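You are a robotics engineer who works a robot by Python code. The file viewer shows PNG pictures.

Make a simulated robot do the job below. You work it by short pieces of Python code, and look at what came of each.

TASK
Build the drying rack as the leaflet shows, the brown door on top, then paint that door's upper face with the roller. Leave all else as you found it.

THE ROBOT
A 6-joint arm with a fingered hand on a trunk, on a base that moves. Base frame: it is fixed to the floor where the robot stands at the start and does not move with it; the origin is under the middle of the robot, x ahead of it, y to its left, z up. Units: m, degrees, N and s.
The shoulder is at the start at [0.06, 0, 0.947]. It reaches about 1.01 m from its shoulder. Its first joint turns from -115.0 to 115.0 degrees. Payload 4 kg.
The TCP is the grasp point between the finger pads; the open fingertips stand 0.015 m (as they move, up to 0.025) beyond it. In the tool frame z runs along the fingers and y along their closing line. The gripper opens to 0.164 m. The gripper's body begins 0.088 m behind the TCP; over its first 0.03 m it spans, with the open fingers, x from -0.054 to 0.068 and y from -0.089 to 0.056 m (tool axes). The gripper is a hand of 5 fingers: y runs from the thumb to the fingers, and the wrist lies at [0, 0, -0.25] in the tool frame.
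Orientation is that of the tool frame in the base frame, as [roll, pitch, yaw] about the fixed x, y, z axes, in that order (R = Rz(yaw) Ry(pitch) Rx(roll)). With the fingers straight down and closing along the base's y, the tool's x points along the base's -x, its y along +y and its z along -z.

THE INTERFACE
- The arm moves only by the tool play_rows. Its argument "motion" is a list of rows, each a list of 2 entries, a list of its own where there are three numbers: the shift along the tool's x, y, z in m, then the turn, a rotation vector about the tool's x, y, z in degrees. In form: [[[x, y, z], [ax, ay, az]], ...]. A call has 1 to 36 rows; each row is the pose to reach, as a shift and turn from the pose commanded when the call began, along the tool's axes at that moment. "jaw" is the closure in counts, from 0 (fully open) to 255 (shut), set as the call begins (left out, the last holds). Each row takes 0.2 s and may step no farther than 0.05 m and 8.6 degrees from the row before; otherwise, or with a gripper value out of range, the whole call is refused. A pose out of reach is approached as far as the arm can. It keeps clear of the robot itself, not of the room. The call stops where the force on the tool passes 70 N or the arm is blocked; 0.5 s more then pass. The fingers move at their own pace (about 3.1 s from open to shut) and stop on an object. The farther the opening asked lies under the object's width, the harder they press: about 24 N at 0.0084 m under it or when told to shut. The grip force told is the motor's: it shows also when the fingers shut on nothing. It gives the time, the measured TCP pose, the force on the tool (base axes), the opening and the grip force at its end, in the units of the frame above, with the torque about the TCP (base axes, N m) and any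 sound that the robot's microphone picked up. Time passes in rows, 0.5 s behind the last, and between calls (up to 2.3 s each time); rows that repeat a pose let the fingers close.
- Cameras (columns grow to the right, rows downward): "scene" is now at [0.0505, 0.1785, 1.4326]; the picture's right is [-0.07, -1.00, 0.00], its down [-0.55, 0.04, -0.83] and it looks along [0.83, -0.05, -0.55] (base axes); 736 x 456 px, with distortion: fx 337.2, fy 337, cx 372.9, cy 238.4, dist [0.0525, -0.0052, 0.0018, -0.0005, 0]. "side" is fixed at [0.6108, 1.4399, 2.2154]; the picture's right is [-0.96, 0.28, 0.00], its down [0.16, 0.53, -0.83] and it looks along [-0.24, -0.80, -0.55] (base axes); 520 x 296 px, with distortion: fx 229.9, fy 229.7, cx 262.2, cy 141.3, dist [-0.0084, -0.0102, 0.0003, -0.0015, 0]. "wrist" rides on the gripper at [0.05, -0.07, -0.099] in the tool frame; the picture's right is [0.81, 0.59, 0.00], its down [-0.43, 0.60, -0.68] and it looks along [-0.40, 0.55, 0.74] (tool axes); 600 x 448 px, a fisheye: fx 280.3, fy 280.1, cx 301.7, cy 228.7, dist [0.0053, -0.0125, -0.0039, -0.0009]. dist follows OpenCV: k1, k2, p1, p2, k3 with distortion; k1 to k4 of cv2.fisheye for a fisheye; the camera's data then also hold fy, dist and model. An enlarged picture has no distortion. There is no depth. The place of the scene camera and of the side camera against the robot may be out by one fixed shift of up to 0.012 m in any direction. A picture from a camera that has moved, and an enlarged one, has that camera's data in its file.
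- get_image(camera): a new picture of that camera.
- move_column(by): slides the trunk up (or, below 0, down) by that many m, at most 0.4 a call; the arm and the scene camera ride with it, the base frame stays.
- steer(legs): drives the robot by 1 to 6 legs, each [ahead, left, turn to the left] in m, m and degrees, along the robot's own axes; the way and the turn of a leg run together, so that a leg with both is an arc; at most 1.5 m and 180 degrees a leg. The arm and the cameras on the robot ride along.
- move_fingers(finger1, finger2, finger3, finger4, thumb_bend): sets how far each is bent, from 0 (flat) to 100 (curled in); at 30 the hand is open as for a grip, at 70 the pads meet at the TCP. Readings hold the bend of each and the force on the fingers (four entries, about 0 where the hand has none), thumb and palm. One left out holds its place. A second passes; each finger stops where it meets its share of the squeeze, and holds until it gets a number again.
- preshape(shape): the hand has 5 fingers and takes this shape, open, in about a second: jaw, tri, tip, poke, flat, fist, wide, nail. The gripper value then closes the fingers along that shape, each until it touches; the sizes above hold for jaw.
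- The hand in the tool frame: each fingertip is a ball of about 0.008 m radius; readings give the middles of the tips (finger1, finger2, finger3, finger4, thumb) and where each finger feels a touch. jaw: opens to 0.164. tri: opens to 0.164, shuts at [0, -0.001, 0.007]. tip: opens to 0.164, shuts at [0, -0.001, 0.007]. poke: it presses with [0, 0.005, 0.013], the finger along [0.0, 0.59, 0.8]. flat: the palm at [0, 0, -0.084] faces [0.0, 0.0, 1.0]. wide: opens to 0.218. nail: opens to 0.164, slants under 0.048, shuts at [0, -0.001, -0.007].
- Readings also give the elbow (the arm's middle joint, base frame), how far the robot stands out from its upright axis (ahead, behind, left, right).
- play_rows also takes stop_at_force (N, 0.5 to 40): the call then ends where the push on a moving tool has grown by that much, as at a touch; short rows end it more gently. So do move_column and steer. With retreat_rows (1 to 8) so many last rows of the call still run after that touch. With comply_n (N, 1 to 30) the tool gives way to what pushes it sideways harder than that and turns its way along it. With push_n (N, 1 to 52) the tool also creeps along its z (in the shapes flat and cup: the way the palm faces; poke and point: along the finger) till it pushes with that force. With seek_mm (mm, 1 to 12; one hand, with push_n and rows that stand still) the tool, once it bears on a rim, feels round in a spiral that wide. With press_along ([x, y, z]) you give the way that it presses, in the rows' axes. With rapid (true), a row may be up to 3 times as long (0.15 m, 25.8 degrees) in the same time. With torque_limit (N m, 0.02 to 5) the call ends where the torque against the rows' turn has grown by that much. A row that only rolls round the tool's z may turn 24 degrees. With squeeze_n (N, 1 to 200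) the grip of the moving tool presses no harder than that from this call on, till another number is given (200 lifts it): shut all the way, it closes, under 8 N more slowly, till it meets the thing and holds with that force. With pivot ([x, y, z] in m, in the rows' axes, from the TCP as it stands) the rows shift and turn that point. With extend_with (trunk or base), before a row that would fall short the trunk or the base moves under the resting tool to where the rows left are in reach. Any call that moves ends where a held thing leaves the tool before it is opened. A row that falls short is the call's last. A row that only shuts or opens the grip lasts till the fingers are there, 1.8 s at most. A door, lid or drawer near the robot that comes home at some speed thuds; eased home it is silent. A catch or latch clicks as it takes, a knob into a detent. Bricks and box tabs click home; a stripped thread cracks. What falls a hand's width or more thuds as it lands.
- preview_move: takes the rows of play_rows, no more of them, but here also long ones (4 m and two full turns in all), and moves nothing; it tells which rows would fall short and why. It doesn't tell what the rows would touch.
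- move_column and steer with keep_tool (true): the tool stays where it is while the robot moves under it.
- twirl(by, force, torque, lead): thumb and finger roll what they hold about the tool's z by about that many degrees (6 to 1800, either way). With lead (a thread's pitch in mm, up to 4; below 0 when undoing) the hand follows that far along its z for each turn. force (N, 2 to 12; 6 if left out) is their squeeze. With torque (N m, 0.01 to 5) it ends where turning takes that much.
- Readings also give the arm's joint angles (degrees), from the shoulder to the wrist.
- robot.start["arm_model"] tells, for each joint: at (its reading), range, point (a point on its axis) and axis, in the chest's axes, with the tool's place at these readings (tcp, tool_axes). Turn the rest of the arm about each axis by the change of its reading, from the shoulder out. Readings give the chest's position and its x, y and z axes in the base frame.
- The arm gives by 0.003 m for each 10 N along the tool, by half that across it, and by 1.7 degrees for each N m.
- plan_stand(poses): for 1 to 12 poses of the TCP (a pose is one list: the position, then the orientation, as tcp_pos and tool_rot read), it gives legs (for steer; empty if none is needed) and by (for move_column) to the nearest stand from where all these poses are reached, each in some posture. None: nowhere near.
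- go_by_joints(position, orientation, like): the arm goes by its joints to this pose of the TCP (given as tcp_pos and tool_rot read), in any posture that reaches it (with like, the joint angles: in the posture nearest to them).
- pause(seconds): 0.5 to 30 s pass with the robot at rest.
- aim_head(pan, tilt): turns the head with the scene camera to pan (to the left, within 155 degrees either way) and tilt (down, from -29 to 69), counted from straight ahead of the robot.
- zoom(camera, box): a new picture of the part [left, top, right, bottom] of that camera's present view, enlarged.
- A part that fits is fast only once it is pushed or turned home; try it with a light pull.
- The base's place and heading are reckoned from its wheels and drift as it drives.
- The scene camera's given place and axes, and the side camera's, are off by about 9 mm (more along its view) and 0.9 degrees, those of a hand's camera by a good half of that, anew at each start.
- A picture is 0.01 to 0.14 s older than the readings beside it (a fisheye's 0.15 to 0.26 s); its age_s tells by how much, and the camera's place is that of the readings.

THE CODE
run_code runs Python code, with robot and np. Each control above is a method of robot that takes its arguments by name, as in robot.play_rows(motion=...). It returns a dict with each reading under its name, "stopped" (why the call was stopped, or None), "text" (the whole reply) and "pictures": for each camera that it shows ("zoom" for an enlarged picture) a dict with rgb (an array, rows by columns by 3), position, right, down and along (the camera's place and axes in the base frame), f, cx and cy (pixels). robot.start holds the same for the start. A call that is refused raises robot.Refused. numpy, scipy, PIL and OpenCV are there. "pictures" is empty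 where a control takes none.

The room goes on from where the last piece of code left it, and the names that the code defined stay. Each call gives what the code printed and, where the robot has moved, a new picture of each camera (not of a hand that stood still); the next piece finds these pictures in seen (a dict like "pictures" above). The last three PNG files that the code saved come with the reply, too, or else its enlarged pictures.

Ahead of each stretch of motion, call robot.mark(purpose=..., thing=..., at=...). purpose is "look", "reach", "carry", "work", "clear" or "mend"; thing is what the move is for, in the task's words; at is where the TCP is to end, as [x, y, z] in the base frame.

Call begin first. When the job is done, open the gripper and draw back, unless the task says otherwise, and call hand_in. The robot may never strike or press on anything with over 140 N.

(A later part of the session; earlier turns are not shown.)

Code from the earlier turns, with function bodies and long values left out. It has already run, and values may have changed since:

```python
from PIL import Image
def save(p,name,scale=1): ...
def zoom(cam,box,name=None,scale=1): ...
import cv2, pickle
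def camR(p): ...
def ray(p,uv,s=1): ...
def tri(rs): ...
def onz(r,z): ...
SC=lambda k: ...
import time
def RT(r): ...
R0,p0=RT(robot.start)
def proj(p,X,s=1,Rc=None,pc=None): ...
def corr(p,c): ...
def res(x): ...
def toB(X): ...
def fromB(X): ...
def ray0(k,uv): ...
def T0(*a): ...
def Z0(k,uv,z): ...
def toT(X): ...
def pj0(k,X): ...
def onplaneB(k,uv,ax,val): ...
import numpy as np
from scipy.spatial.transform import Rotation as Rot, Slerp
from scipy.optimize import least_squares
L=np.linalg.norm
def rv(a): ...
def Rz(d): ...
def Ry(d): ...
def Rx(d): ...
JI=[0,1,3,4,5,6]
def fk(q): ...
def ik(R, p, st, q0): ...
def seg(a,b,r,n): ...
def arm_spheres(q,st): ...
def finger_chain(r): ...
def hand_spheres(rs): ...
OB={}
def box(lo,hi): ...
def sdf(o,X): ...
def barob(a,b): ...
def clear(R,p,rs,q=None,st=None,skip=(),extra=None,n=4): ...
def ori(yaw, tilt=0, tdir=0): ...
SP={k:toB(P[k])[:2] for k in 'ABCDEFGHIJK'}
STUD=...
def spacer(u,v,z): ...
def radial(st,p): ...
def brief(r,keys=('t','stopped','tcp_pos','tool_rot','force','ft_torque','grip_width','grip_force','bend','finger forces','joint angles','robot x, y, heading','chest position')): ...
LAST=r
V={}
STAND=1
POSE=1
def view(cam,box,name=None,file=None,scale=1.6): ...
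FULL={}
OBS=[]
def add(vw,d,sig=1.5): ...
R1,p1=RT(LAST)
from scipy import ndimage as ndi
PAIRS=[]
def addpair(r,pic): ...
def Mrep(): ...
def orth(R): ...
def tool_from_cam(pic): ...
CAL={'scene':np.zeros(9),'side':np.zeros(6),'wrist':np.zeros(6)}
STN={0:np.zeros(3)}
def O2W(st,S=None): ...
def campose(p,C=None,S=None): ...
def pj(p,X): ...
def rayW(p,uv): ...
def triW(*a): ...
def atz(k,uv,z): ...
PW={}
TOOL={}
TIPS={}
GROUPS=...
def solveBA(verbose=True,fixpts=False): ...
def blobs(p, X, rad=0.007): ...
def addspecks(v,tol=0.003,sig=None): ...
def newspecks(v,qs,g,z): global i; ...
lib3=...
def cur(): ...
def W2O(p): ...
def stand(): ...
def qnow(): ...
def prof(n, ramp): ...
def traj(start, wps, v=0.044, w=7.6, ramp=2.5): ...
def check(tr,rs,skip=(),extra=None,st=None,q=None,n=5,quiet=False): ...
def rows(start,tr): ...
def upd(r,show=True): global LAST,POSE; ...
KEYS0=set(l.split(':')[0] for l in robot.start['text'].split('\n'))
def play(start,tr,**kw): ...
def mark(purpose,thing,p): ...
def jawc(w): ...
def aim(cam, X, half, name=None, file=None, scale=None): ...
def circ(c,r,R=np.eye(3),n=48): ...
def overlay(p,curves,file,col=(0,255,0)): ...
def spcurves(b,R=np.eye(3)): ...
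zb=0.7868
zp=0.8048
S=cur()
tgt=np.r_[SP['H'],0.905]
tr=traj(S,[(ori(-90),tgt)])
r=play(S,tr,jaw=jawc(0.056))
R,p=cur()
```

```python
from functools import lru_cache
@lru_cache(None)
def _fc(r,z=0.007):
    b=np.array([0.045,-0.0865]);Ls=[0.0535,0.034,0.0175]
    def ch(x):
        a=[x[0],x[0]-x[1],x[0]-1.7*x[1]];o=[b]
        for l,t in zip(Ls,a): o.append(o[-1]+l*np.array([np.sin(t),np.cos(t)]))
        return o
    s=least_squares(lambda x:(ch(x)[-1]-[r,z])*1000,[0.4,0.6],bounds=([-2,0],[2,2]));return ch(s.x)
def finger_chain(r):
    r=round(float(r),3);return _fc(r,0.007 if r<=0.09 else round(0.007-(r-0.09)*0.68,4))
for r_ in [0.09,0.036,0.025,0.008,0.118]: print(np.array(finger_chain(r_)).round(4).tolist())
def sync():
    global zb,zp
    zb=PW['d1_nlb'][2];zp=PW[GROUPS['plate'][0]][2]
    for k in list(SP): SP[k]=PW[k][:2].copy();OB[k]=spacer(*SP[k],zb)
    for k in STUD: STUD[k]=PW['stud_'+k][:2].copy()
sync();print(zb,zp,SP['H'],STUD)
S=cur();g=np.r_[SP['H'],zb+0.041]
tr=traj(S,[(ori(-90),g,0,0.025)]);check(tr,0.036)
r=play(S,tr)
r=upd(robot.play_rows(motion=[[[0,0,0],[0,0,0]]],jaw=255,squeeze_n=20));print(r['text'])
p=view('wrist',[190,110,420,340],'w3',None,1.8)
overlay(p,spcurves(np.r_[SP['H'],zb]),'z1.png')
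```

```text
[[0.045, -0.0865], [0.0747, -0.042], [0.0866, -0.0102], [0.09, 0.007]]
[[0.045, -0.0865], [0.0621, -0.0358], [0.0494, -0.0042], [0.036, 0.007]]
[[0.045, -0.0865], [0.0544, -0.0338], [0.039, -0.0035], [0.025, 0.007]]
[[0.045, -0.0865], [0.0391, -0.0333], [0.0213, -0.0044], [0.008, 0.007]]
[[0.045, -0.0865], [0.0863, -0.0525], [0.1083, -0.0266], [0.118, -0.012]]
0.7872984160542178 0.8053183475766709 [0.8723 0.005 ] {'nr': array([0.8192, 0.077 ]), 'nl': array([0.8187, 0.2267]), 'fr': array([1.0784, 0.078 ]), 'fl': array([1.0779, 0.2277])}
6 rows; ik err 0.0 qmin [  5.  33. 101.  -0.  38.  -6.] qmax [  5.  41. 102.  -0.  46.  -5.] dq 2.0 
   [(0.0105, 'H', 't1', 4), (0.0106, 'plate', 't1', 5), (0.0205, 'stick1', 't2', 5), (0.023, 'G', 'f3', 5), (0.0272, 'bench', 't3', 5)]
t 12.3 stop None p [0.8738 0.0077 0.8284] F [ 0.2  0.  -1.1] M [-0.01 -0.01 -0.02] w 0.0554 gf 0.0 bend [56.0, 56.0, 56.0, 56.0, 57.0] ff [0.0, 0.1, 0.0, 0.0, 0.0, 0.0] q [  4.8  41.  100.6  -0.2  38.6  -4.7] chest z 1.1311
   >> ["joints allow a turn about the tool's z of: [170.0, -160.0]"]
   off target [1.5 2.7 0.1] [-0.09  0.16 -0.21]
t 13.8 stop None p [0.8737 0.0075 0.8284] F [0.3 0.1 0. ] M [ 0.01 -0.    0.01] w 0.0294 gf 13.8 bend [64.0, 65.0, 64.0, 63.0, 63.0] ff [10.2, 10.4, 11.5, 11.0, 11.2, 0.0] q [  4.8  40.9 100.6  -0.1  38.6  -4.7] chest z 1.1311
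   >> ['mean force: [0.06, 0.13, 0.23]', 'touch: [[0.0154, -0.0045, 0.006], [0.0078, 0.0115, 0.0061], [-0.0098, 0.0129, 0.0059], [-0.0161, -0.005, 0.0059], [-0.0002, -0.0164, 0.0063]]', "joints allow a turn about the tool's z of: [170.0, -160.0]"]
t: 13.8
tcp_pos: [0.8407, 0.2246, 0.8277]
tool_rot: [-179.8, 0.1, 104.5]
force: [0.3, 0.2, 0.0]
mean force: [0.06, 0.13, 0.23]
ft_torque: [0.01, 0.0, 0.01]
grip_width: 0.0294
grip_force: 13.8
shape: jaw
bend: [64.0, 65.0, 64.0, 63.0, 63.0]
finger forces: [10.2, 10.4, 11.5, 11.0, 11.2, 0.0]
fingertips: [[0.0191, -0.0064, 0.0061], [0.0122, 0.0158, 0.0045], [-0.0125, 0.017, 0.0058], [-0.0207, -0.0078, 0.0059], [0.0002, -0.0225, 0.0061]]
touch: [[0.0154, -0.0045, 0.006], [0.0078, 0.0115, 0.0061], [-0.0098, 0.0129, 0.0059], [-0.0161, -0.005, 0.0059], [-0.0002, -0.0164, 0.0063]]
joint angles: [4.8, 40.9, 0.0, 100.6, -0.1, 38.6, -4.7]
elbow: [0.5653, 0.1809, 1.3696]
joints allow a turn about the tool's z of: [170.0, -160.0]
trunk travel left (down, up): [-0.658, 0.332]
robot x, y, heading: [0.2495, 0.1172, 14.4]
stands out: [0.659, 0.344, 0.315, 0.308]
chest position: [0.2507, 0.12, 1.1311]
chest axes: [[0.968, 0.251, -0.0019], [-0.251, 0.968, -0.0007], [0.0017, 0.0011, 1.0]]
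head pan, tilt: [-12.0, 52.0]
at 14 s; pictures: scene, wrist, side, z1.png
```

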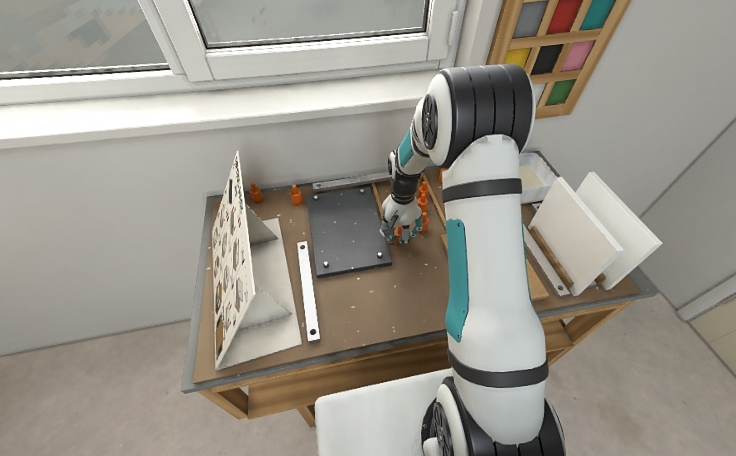

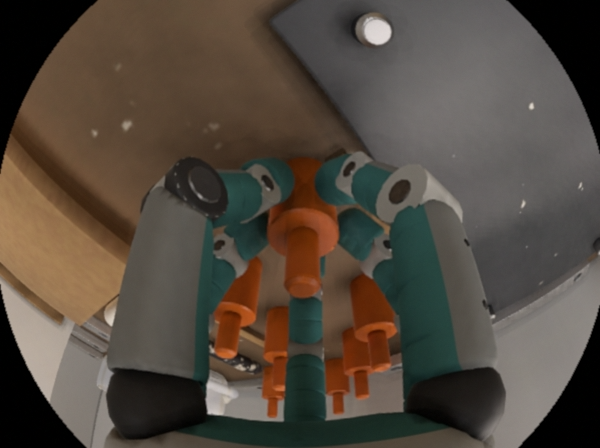

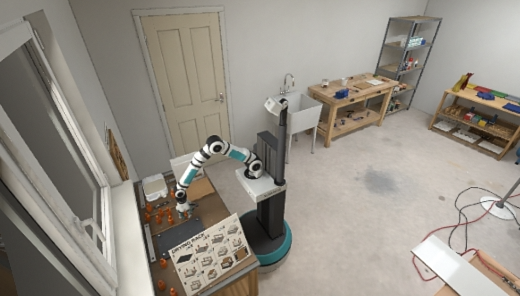

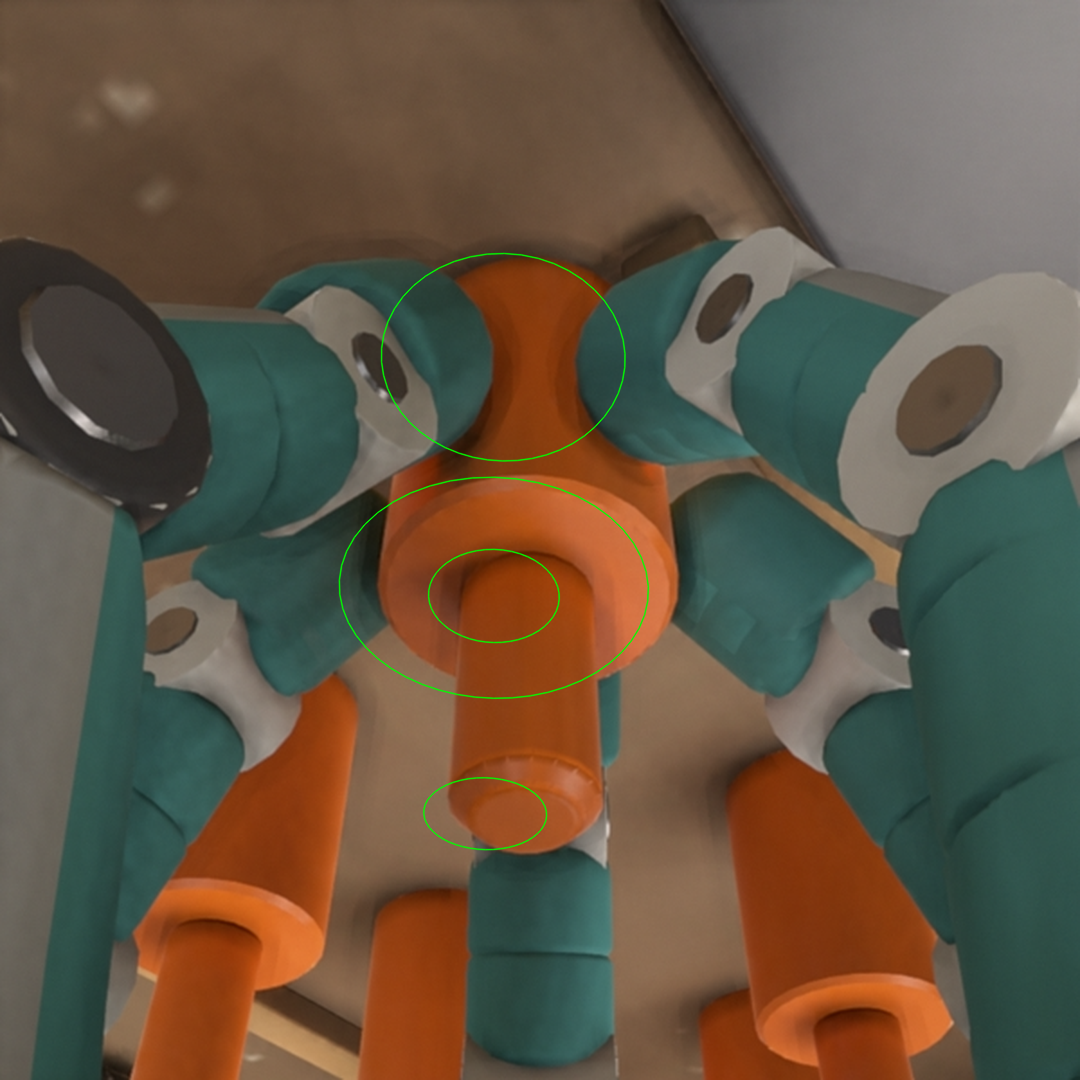

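```python
lib4=r'''
from scipy.spatial import ConvexHull
def hull_sd(uv,pts):
    h=ConvexHull(uv).equations;return (pts@h[:,:2].T+h[:,2]).max(1)
def sp_parts(b,R):
    z=R[:,2];n=72
    return [np.r_[circ(b,0.015,R,n),circ(b+z*0.001,0.016,R,n),circ(b+z*0.044,0.016,R,n),circ(b+z*0.045,0.0152,R,n)],np.r_[circ(b+z*0.045,0.007,R,n),circ(b+z*0.0705,0.007,R,n),circ(b+z*0.0727,0.0048,R,n)]]
def spcurves(b,R=np.eye(3)):
    b=np.array(b);z=R[:,2];return [circ(b,0.016,R),circ(b+z*0.0445,0.016,R),circ(b+z*0.045,0.007,R),circ(b+z*0.0727,0.0048,R)]
def orange_pts(p):
    a=np.asarray(p['rgb']).astype(float);g=ndi.gaussian_filter((a[:,:,0]-a[:,:,1]*1.45-a[:,:,2]*0.3)/(a[:,:,0]+15),0.7)
    m=(g>0.03).astype('uint8');cs,_=cv2.findContours(cv2.resize(g.astype('float32'),None,fx=2,fy=2).__gt__(0.0).astype('uint8'),cv2.RETR_LIST,cv2.CHAIN_APPROX_NONE)
    q=np.concatenate([c[:,0] for c in cs if len(c)>60]).astype(float);H,W=g.shape
    q=q[(q[:,0]>2)&(q[:,1]>2)&(q[:,0]<2*W-3)&(q[:,1]<2*H-3)]
    return (q+0.5)/2*p['scale']-0.5
def fit_spacer(views,b0,R0=np.eye(3),sig=(0.003,0.003,0.002,0.05,0.05),through=None,tol=0.0025):
    pts=[orange_pts(p) for p in views];x=np.zeros(5)
    def pose(x):
        R=rv([x[3],x[4],0])@R0;return b0+x[:3]+(R0[:,2]-R[:,2])*0.034,R
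    def sd(x,p,q):
        b,R=pose(x);return np.min([hull_sd(pj(p,X),q) for X in sp_parts(b,R)],axis=0)*L(b0-campose(p)[1])/p['f']/p['scale']
    for t in [tol,tol/2,0.0007,0.0005]:
        sel=[q[np.abs(sd(x,p,q))<t][::3] for p,q in zip(views,pts)]
        def f(x):
            o=[sd(x,p,q)/0.0003*np.sqrt(40/max(len(q),40)) for p,q in zip(views,sel)]+[x/np.array(sig)]
            if through is not None: b,R=pose(x);o.append(((through-b)@R)[:2]/0.0003)
            return np.concatenate(o)
        x=least_squares(f,x,loss='soft_l1',x_scale=[.001,.001,.001,.02,.02],diff_step=None).x
    b,R=pose(x);print('  fit',[len(q) for q in sel],'rms mm',[round(1000*np.sqrt((sd(x,p,q)**2).mean()),2) for p,q in zip(views,sel)],'base',b,'lean deg',np.degrees(R[:2,2]).round(1))
    return b,R
def sp_held(Rt,pt,b,R=np.eye(3)):
    return np.array([np.r_[(b+R[:,2]*h-pt)@Rt,0.016 if h<0.04 else 0.007] for h in [0.016,0.029,0.05,0.065]])
CMD=None;HIST=[]
def getcmd():
    Rw,tw=O2W(STAND);return Rw@CMD[0],Rw@CMD[1]+tw
def setcmd(R,p):
    global CMD
    Rw,tw=O2W(STAND);CMD=(Rw.T@R,Rw.T@(p-tw))
def play(start,tr,**kw):
    k=int(np.ceil(len(tr)/36));n=int(np.ceil(len(tr)/k));Rc,pc=getcmd();R0,p0=start
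    for a in range(0,len(tr),n):
        r=robot.play_rows(motion=rows(start,tr[a:a+n]),**kw);start=tr[min(a+n,len(tr))-1]
        if r['stopped']: break
    upd(r);R,p=cur();D=Rc@R0.T
    if r['stopped'] or any(k in kw for k in ('push_n','comply_n')): setcmd(R,p)
    else: setcmd(D@tr[-1][0],pc+D@(tr[-1][1]-p0))
    Rc,pc=getcmd();e=((p-pc)*1000).round(1);er=np.degrees(Rot.from_matrix(R@Rc.T).as_rotvec()).round(2);HIST.append((p,e,er))
    print('   off target',((p-tr[-1][1])*1000).round(1),np.degrees(Rot.from_matrix(R@tr[-1][0].T).as_rotvec()).round(2),'off cmd',e,er)
    return r
'''
exec(lib4)
KEYS0|={"joints allow a turn about the tool's z of"}
for nm,bx in [('w3b',[330,0,590,260]),('w3c',[60,30,260,230])]: view('wrist',bx,nm,None,1.8);print(addspecks(nm,0.005))
for o in OBS:
    if o[0] in('w3b','w3c'): print(o[1],((atz(o[0],o[2],PW[o[1]][2])-PW[o[1]])*1000).round(1))
Rt,pt=cur();c=np.mean(LAST['touch'],axis=0)
b,Rs=fit_spacer([V['w3']],np.r_[pt[:2],zb],through=pt+Rt@c)
overlay(V['w3'],spcurves(b,Rs),'z1.png')
hb=(b-pt)@Rt;print(hb,c)
setcmd(Rt,pt-[0,0.001,0])
del OB['H'];SP.pop('H')
S=getcmd();hov=np.r_[STUD['nr'],zp+0.041+0.045]
tr=traj(S,[(None,S[1]+[0,0,0.065],0.025),(ori(-90),hov)],v=0.035);check(tr,0.022,extra=sp_held(Rt,pt,b))
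mark('carry','spacer',np.r_[STUD['nr'],zp+0.041])
r=play(S,tr)
Rt,pt=cur()
p=view('wrist',[190,80,420,310],'w4',None,1.8)
b,Rs=fit_spacer([p],pt+Rt@hb,through=pt+Rt@np.mean(LAST['touch'],axis=0))
overlay(p,spcurves(b,Rs)+[circ(PW['stud_nr'],0.005),circ(PW['stud_nr']-[0,0,0.002],0.007),circ(np.r_[STUD['nr'],zp],0.007)],'z2.png')
p=aim('scene',hov-[0,0,0.04],0.15,'s4');overlay(p,spcurves(b,Rs)+[circ(PW['stud_nr'],0.005)],'z3.png')
```

```text
6
4
k35 [3.3 1.8 0. ]
k36 [2.5 1.7 0. ]
k37 [2.3 1.5 0. ]
k39 [2.1 1.5 0. ]
k42 [2.8 1.5 0. ]
k43 [2.5 1.7 0. ]
k50 [2.1 1.9 0. ]
k51 [2.1 2.  0. ]
k52 [2.2 2.  0. ]
k59 [2.2 2.  0. ]
  fit [381] rms mm [np.float64(0.16)] base [0.8736 0.0084 0.7874] lean deg [ 1.3 -1. ]
[ 0.001  -0.      0.0411] [-0.0006 -0.0003  0.006 ]
8 rows; ik err 0.0 qmin [ -3.  27. 101.  -0.  39.  -5.] qmax [  5.  40. 113.   0.  44.   3.] dq 4.0 
   [(0.0058, 'stick1', 'held', 0), (0.0077, 'bench', 'held', 0), (0.0211, 'plate', 'held', 0), (0.0316, 'G', 'f3', 0), (0.0506, 'F', 'f3', 0)]
t 15.9 stop None p [0.8171 0.0771 0.8911] F [ 0.3 -0.1 -0.7] M [0.02 0.03 0.  ] w 0.029 gf 13.9 bend [64.0, 65.0, 64.0, 63.0, 63.0] ff [11.1, 11.8, 13.1, 12.2, 12.8, 0.0] q [ -2.6  27.  113.1   0.4  39.9   2.3] chest z 1.1311
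   >> ['touch: [[0.0144, -0.0041, 0.0058], [0.0079, 0.013, 0.0068], [-0.0109, 0.0128, 0.006], [-0.0163, -0.005, 0.0064], [0.0008, -0.0165, 0.0058]]']
   off target [-2.1  0.1 -0.2] [ 0.2   0.05 -0.01] off cmd [-2.1  0.1 -0.2] [ 0.2   0.05 -0.01]
  fit [370] rms mm [np.float64(0.2)] base [0.8177 0.0787 0.8505] lean deg [ 1.  -2.7]
at 16 s; pictures: scene, wrist, side, z1.png, z2.png, z3.png
```

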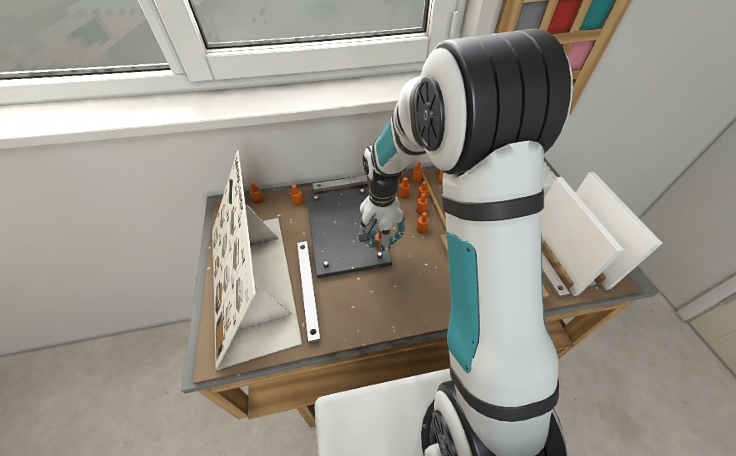

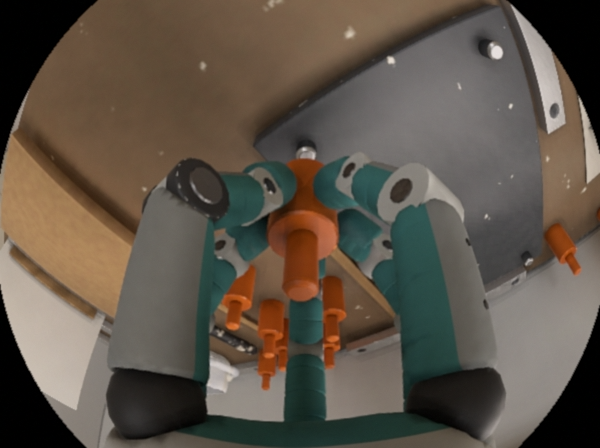

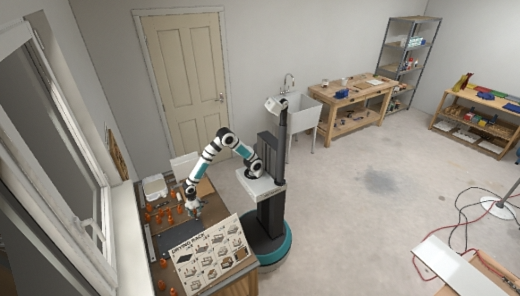

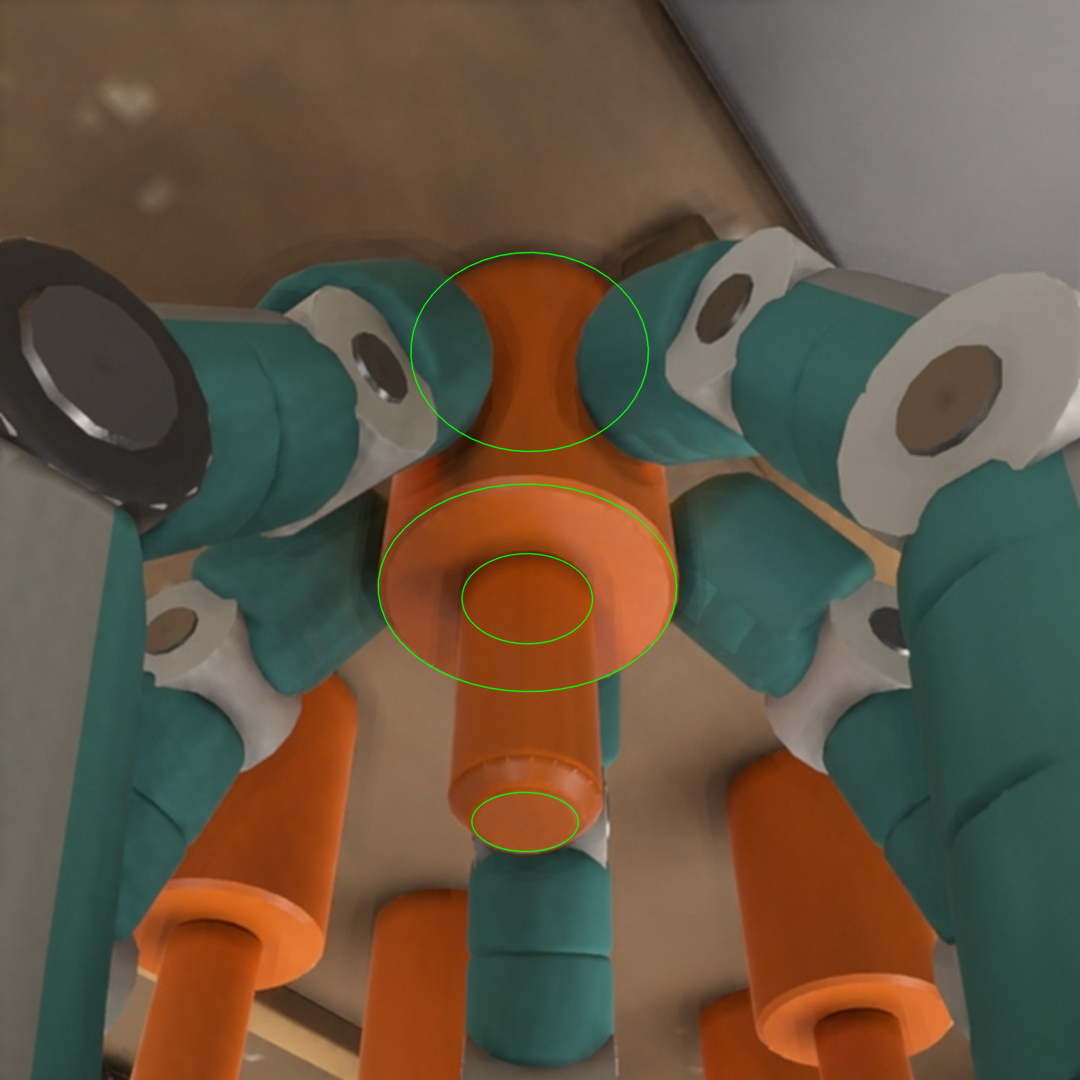

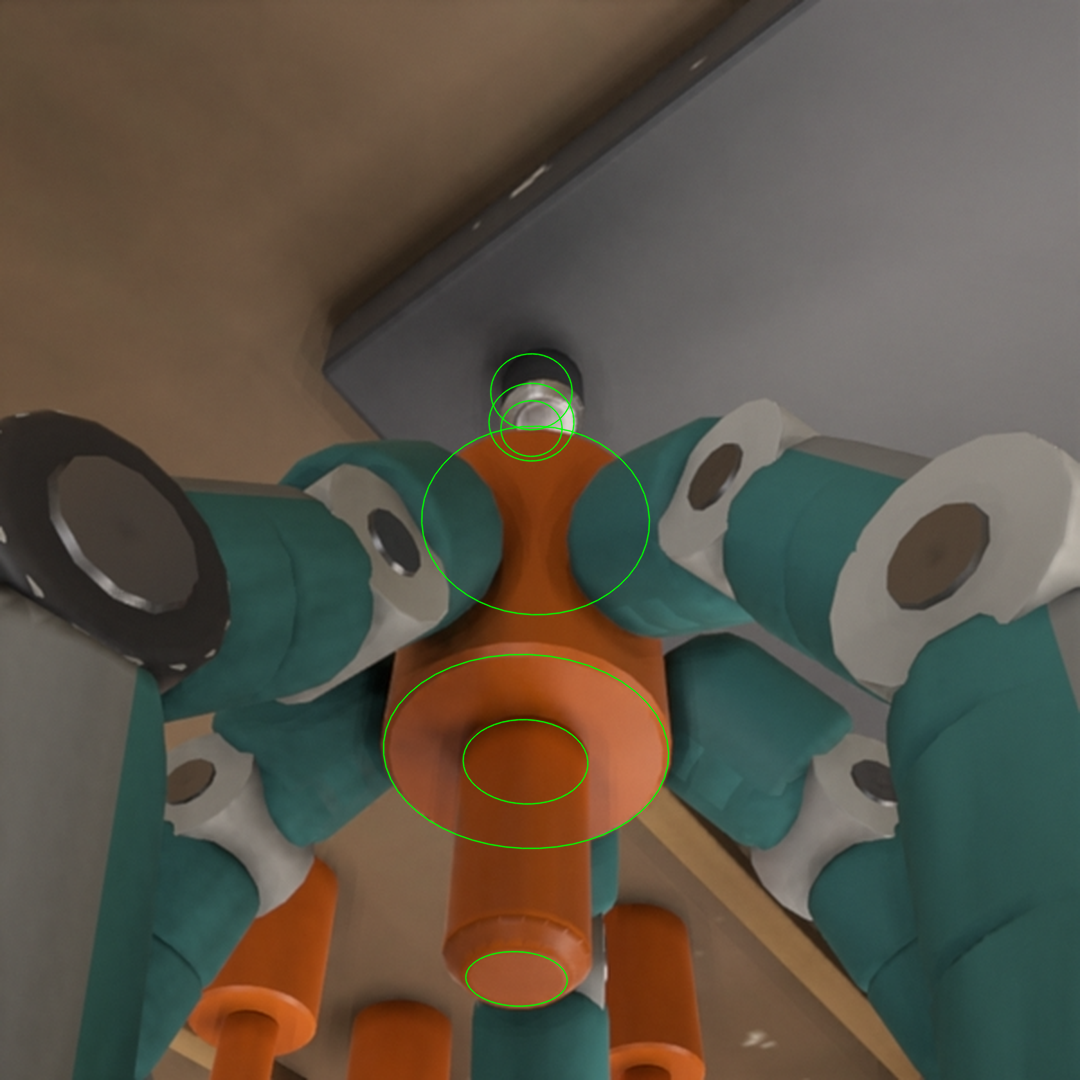

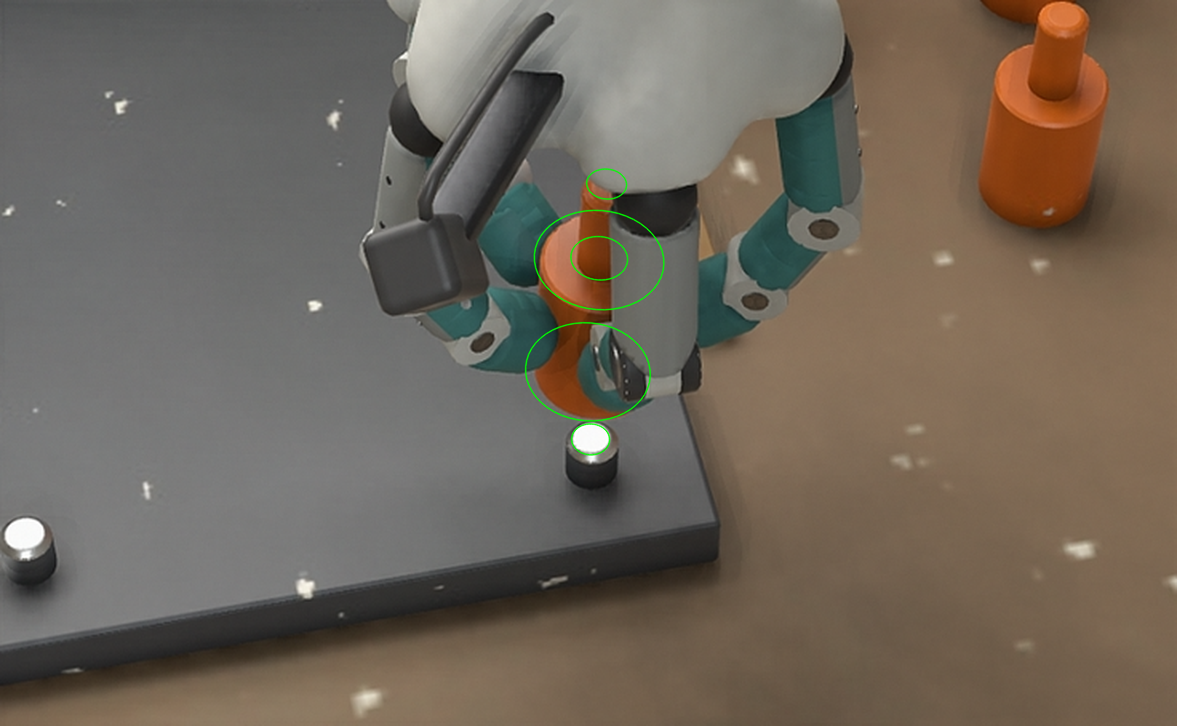

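```python
lib5=r'''
DELTA={};PRIOR={}
def campose(p,C=None,S=None,Dl=None):
    c=(CAL if C is None else C)[p['cam']];Rc=p['Rcam'];Rv=camR(p);t=np.array(p['position'])
    if p['cam']=='wrist':
        Rt,pt=PRIOR[p['pose']];Rm,tm=MREP;Rv=Rt@Rm@Rc.T@Rv;Rc=Rt@Rm;t=pt+Rt@tm
    R=Rc@rv(c[:3])@Rc.T@Rv;t=t+Rc@c[3:6]
    if len(c)>6:t=t+c[6:9]
    Rw,tw=O2W(0 if p['cam']=='side' else p['stand'],S);R=Rw@R;t=Rw@t+tw
    if p['cam']=='wrist':
        d=(DELTA if Dl is None else Dl).get(p['pose'])
        if d is not None: D=rv(d[:3]);pw=Rw@pt+tw;R=D@R;t=pw+D@(t-pw)+d[3:]
    return R,t
def toolW(k,S=None,Dl=None):
    Rt,pt=PRIOR[k];Rw,tw=O2W(TOOL[k][0],S);d=(DELTA if Dl is None else Dl).get(k,np.zeros(6));return rv(d[:3])@Rw@Rt,Rw@pt+tw+d[3:]
def cur(): return toolW(POSE)
def fuse(ps,w):
    w=np.array(w,float);return Rot.from_matrix([a for a,b in ps]).mean(w).as_matrix(),(np.array([b for a,b in ps])*w[:,None]).sum(0)/w.sum()
def tool_from_cam(pic):
    Rm,tm=MREP;R=orth(pic.get('Rcam',camR(pic)))@Rm.T;return R,np.array(pic['position'])-R@tm
def upd(r,show=True,pred=None):
    global LAST,POSE
    LAST=r;POSE+=1
    pic=robot.get_image(camera='wrist')['pictures']['wrist'];FULL[('wrist',POSE)]=pic;addpair(r,pic)
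    ps=[RT(r),tool_from_cam(pic)];w=[2,1]
    if pred is not None: ps.append(pred);w.append(4)
    R,p=fuse(ps,w);PRIOR[POSE]=(R,p);TOOL[POSE]=(STAND,R,p);TIPS[POSE]=np.array(r['fingertips']);Rw,tw=O2W(STAND)
    if show: print('t',r['t'],'stop',r['stopped'],'p',Rw@p+tw,'F',(Rw@r['force']).round(1),'M',(Rw@r['ft_torque']).round(2),'w',r['grip_width'],'gf',r['grip_force'],'bend',r['bend'],'ff',r['finger forces'],'q',qnow(),'chest z',r['chest position'][2])
    if pred is not None and show: print('   read-pred',((ps[0][1]-pred[1])@Rw.T*1000).round(1),np.degrees(Rw@Rot.from_matrix(ps[0][0]@pred[0].T).as_rotvec()).round(2))
    ex=[l for l in r['text'].split('\n') if l.split(':')[0] not in KEYS0]
    if ex: print('   >>',ex)
    return r
def play(start,tr,**kw):
    k=int(np.ceil(len(tr)/36));n=int(np.ceil(len(tr)/k));R0,p0=start;Rp,pp=PRIOR[POSE];F0=L(LAST['force'])
    for a in range(0,len(tr),n):
        r=robot.play_rows(motion=rows(start,tr[a:a+n]),**kw);start=tr[min(a+n,len(tr))-1]
        if r['stopped']: break
    D=Rp@R0.T;pred=(D@tr[-1][0],pp+D@(tr[-1][1]-p0))
    if r['stopped'] or any(k in kw for k in ('push_n','comply_n','retreat_rows')) or abs(L(r['force'])-F0)>4 or L(pred[1]-r['tcp_pos'])>0.004: pred=None
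    d=DELTA.get(POSE);upd(r,pred=pred)
    if d is not None and pred is not None: DELTA[POSE]=d*0.7
    print('   off target',((cur()[1]-tr[-1][1])*1000).round(1))
    return r
def still(n=1,**kw):
    S=cur();return play(S,[S]*n,**kw)
WT=[[330,0,590,260],[60,0,320,260],[190,0,420,200],[400,150,600,350],[0,130,200,330]]
def loc(tiles=None,pts=None,verbose=True):
    # where the hand is, from the specks that its camera sees
    vs=[]
    for j,b in enumerate(tiles or WT): nm='w%d_%d'%(POSE,j);view('wrist',b,nm,None,1.8);vs.append(nm)
    for tol in [0.006,0.0015]:
        for v in vs: addspecks(v,tol)
        ob=[o for o in OBS if o[0] in V and V[o[0]]['cam']=='wrist' and V[o[0]]['pose']==POSE]
        if len(ob)<2: print('   loc: too few specks');return
        def f(x): return np.r_[np.concatenate([(proj(V[o[0]],PW[o[1]],V[o[0]]['scale'],*campose(V[o[0]],Dl={POSE:x}))-o[2])/o[3] for o in ob]),x[:3]/0.003,x[3:]/0.0015]
        s=least_squares(f,DELTA.get(POSE,np.zeros(6)),loss='cauchy' if tol<0.003 else 'soft_l1',x_scale=0.001);DELTA[POSE]=s.x
    if verbose: print('   loc',len(set(o[1] for o in ob)),'specks rms',np.sqrt((s.fun[:-6]**2).mean()).round(2),'delta',(s.x[3:]*1000).round(1),np.degrees(s.x[:3]).round(2),'sd',(1000*np.sqrt(np.diag(np.linalg.inv(s.jac.T@s.jac)))[3:]).round(1),'p',cur()[1])
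def solveBA(verbose=False,usetips=True):
    OB_=[o for o in OBS if usetips or '@' not in o[1]]
    seenp=set(o[1] for o in OB_);pts=[k for k in PW if k in seenp]
    sts=[k for k in STN if k!=0];ps=sorted(set(V[o[0]]['pose'] for o in OB_ if V[o[0]]['cam']=='wrist'))
    x0=np.r_[CAL['scene'],CAL['side'],CAL['wrist'],np.ravel([STN[k] for k in sts]),np.ravel([DELTA.get(k,np.zeros(6)) for k in ps]),np.ravel([PW[k] for k in pts])]
    n0=21+3*len(sts);n1=n0+6*len(ps);byv={}
    for o in OB_: byv.setdefault(o[0],[]).append(o)
    def un(x):
        C={'scene':x[:9],'side':x[9:15],'wrist':x[15:21]};S={0:np.zeros(3)};S.update(zip(sts,x[21:n0].reshape(-1,3)));Dl=dict(zip(ps,x[n0:n1].reshape(-1,6)));Q=dict(PW);Q.update(zip(pts,x[n1:].reshape(-1,3)));return C,S,Dl,Q
    def getp(k,S,Dl,Q):
        if '@' not in k: return Q[k]
        a,b=k.split('@');R,p=toolW(int(b),S,Dl);return R@(TIPS[int(b)][int(a[3])-1]+[0,0,0.002])+p
    def f(x,rep=False):
        C,S,Dl,Q=un(x);o=[]
        for v,ob in byv.items():
            p=V[v];e=proj(p,np.array([getp(b[1],S,Dl,Q) for b in ob]),p['scale'],*campose(p,C,S,Dl))-np.array([b[2] for b in ob])
            o.append((e/np.array([b[3]*(2 if '@' in b[1] else 1) for b in ob])[:,None]).ravel())
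            if rep: print(v,len(ob),'rms',np.sqrt((e**2).mean()).round(2),[(b[1],ee.round(1)) for b,ee in zip(ob,e) if L(ee)>2.5*b[3]])
        for g in GROUPS.values():
            z=np.array([Q[k][2] for k in g]);o.append((z-z.mean())/0.0002 if len(z) else [])
        for a,b in [('d1_nl','d1_nlb'),('d1_fl','d1_flb'),('d2_nl','d2_nlb')]: o.append((Q[a]-Q[b])[:2]/0.002)
        o.append([(Q['stud_fl']-Q['stud_fr'])@(Q['stud_nr']-Q['stud_fr'])/0.2/0.0003]);o.append((Q['stud_fl']-Q['stud_fr']-Q['stud_nl']+Q['stud_nr'])/0.0003)
        o+=[x[:3]/0.01,x[3:6]/0.007,x[6:9]/0.007,x[9:12]/0.01,x[12:15]/0.01,x[15:18]/0.006,x[18:21]/0.004,x[21:n0]/0.03,(x[n0:n1].reshape(-1,6)/np.r_[[0.002]*3,[0.0007]*3]).ravel()]
        return np.concatenate(o)
    s=least_squares(f,x0,loss='soft_l1',x_scale=0.001,max_nfev=8)
    C,S,Dl,Q=un(s.x);CAL.update(C);STN.update(S);PW.update(Q);DELTA.update(Dl)
    sd=np.sqrt(np.diag(np.linalg.pinv(s.jac.T@s.jac)))
    if verbose: f(s.x,True)
    for k in CAL: print(k,np.degrees(CAL[k][:3]).round(2),(CAL[k][3:]*1000).round(1))
    print('wrist sd',np.degrees(sd[15:18]).round(2),(sd[18:21]*1000).round(2));print({k:((v[:2]*1000).round(1),np.degrees(v[2]).round(2)) for k,v in STN.items()})
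    for k in ps: print(k,(Dl[k][3:]*1000).round(1),np.degrees(Dl[k][:3]).round(2),end=' | ')
    print('\nstuds',L(PW['stud_fl']-PW['stud_nl']).round(4),L(PW['stud_fl']-PW['stud_fr']).round(4))
'''
print(np.array([a for a,b in PAIRS]),POSE)
MREP=Mrep();MREP=(MREP[0],np.array([0.05,-0.0695,-0.0985]))
exec(lib5)
print([V[k]['position'] for k in ['s1_plate','s2','s4']])
# priors of the poses so far
PRIOR[0]=(R0,p0);PRIOR[1]=(R1,p1)
Rw,tw=O2W(1)
for k in range(2,POSE+1):
    pic=FULL[('wrist',k)];Rc,pc=tool_from_cam(pic)
    if k<len(PAIRS):
        a,b=PAIRS[k];Rr=camR(pic)@b.T;pr=pic['position']-Rr@a;PRIOR[k]=fuse([(orth(Rr),pr),(Rc,pc)],[2,1]);print(k,Rw@pr+tw,Rw@pc+tw)
loc()
OBS[:]=[o for o in OBS if not(o[0]=='w2' and not o[1].startswith('k'))]
print(addspecks('s4'))
t0=time.time();solveBA();print(time.time()-t0);sync();print(zb,zp,STUD)
```

```text
[[ 0.0495 -0.0686 -0.0973]
 [ 0.0507 -0.0682 -0.0981]
 [ 0.0514 -0.0693 -0.0971]
 [ 0.0524 -0.0686 -0.0984]
 [ 0.0525 -0.0685 -0.0986]
 [ 0.0508 -0.07   -0.0972]] 5
[array([0.2343, 0.2875, 1.5832]), array([0.2353, 0.2887, 1.5831]), array([0.235 , 0.2891, 1.583 ])]
2 [0.8718 0.0004 0.9061] [0.8719 0.002  0.9045]
3 [0.8735 0.0064 0.8275] [0.8745 0.0087 0.8276]
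4 [0.8735 0.0063 0.8277] [0.8745 0.0087 0.8278]
5 [0.8182 0.0774 0.8917] [0.8177 0.0783 0.8904]
   loc 11 specks rms 0.42 delta [-1.1 -1.4 -0.3] [-0.11 -0.04 -0.11] sd [0.2 0.2 0.2] p [0.8169 0.0763 0.891 ]
9
scene [ 0.28 -0.12 -0.41] [11.1  2.  -5.8 -6.2 -4.6 -6.4]
side [-0.25 -0.44 -0.25] [3.2 3.2 2.8]
wrist [-0.19 -0.45 -0.15] [-0.  -5.   3.1]
wrist sd [0.08 0.1  0.1 ] [0.93 1.32 1.21]
{0: (array([0., 0.]), np.float64(0.0)), 1: (array([3.3, 1.4]), np.float64(0.22))}
1 [0.2 0.4 0. ] [ 0. -0. -0.] | 2 [ 0.2  0.9 -0.8] [ 0.01 -0.    0.01] | 4 [-1.  -0.5  0.8] [-0.    0.01  0.  ] | 5 [-0.9 -1.5 -0.2] [-0.11 -0.04 -0.11] | 
studs 0.2592 0.1497
5.127706050872803
0.7872994301234928 0.8053604819996504 {'nr': array([0.8192, 0.0769]), 'nl': array([0.8187, 0.2267]), 'fr': array([1.0784, 0.078 ]), 'fl': array([1.0779, 0.2277])}
at 16 s; pictures: 080_zoom.png, 081_zoom.png, 082_zoom.png
```

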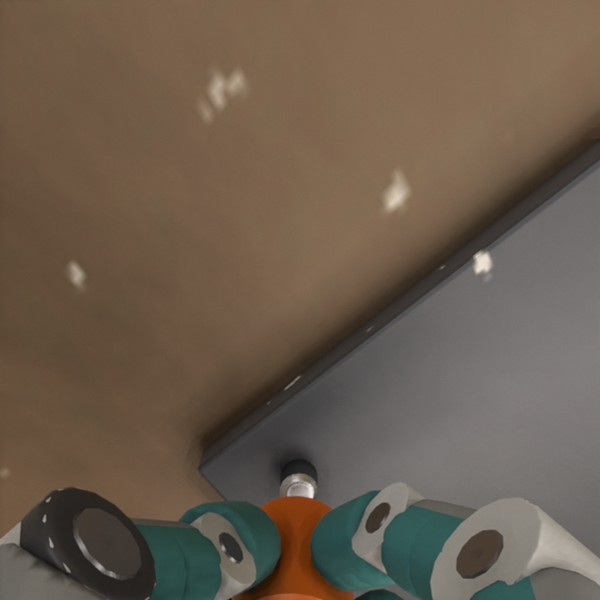

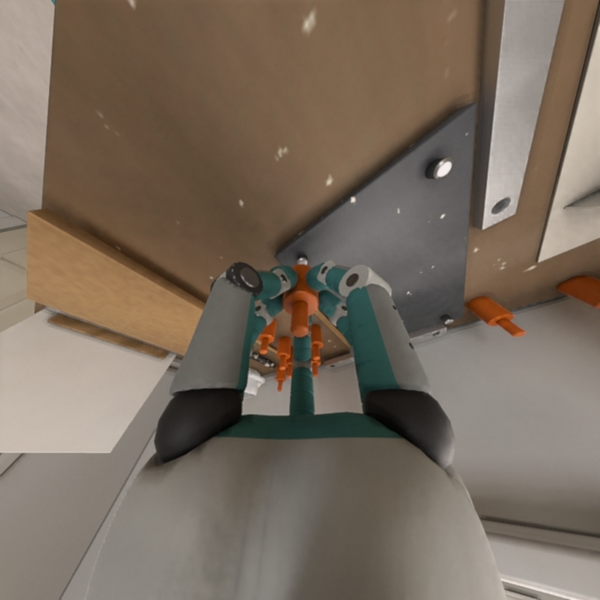

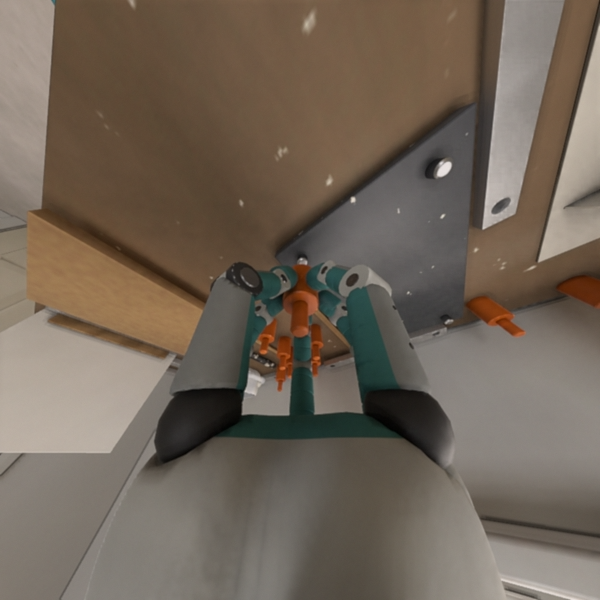

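```python
WT=[[330,0,590,260],[60,0,320,260],[190,0,420,200],None]
Rt,pt=cur()
b,Rs=fit_spacer([V['w4'],V['s4']],pt+Rt@hb,through=pt+Rt@np.mean(LAST['touch'],axis=0))
overlay(V['w4'],spcurves(b,Rs)+[circ(PW['stud_nr'],0.005),circ(np.r_[STUD['nr'],zp],0.007)],'z1.png')
def upright(Rs):
    a=np.cross(Rs[:,2],[0,0,1]);return rv(a/max(L(a),1e-9)*np.arcsin(L(a)))
D=upright(Rs);Rn=D@Rt;off=D@(pt-b)
seat=np.r_[STUD['nr'],zp]+off;print(seat,pt)
S=cur();tr=traj(S,[(Rn,seat+[0,0,0.019],0,0.02)])
r=play(S,tr)
S=cur();tr=[(Rn,S[1]+[0,0,-d]) for d in np.arange(0.003,0.0225,0.003)]
r=play(S,tr,stop_at_force=6)
loc();Rt,pt=cur()
p=view('wrist',[190,110,420,340],'w5',None,1.8)
b2,Rs2=fit_spacer([p],pt-off,through=pt+Rt@np.mean(LAST['touch'],axis=0))
overlay(p,spcurves(np.r_[STUD['nr'],zp]),'z2.png')
p=aim('scene',np.r_[STUD['nr'],zp+0.02],0.15);overlay(p,spcurves(np.r_[STUD['nr'],zp]),'z3.png')
```

```text
fit [370, 76] rms mm [np.float64(0.21), np.float64(0.17)] base [0.8169 0.0765 0.8513] lean deg [ 0.8 -2.3]
[0.8189 0.0784 0.8451] [0.8171 0.0763 0.8911]
t 17.2 stop None p [0.82   0.0791 0.8637] F [0.1 0.6 0.7] M [ 0.01  0.02 -0.02] w 0.0289 gf 13.7 bend [64.0, 65.0, 64.0, 63.0, 63.0] ff [10.6, 11.6, 13.1, 12.3, 12.7, 0.0] q [ -3.9  30.1 113.4  -3.5  35.6   6.7] chest z 1.1311
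   read-pred [ 0.9 -2.2 -0.9] [ 0.19 -0.2  -0.02]
   >> ['touch: [[0.0157, -0.0049, 0.006], [0.009, 0.013, 0.0053], [-0.0096, 0.0129, 0.0063], [-0.0164, -0.0054, 0.0057], [0.0005, -0.0158, 0.0067]]']
   off target [ 0.5 -0.3 -0.5]
t 19.3 stop stopped in row 7: the force on the tool changed by as much as was asked; the commanded pose now lies on the row's line, as far along as the tool got p [0.8192 0.0798 0.8443] F [ 0.7 -3.1  0.4] M [-0.09  0.01  0.  ] w 0.0292 gf 20.1 bend [65.0, 65.0, 64.0, 64.0, 63.0] ff [15.4, 16.4, 19.1, 19.7, 18.4, 0.0] q [ -4.2  32.4 113.2  -4.1  33.6   7.6] chest z 1.1311
   >> ['touch: [[0.014, -0.0042, 0.0046], [0.0083, 0.0132, 0.0058], [-0.0105, 0.0132, 0.0054], [-0.0154, -0.0044, 0.0066], [-0.0002, -0.0159, 0.0054]]', "stopped in row 7: the force on the tool changed by as much as was asked; the commanded pose now lies on the row's line, as far along as the tool got"]
   off target [-0.2  1.7  1.7]
   loc 13 specks rms 0.44 delta [-0.5 -0.8  0.4] [-0.09 -0.05 -0.1 ] sd [0.1 0.1 0.1] p [0.8187 0.079  0.8448]
  fit [370] rms mm [np.float64(0.17)] base [0.8188 0.0773 0.8052] lean deg [1.3 0.1]
at 19 s; pictures: scene, wrist, side, z1.png, z2.png, z3.png
```

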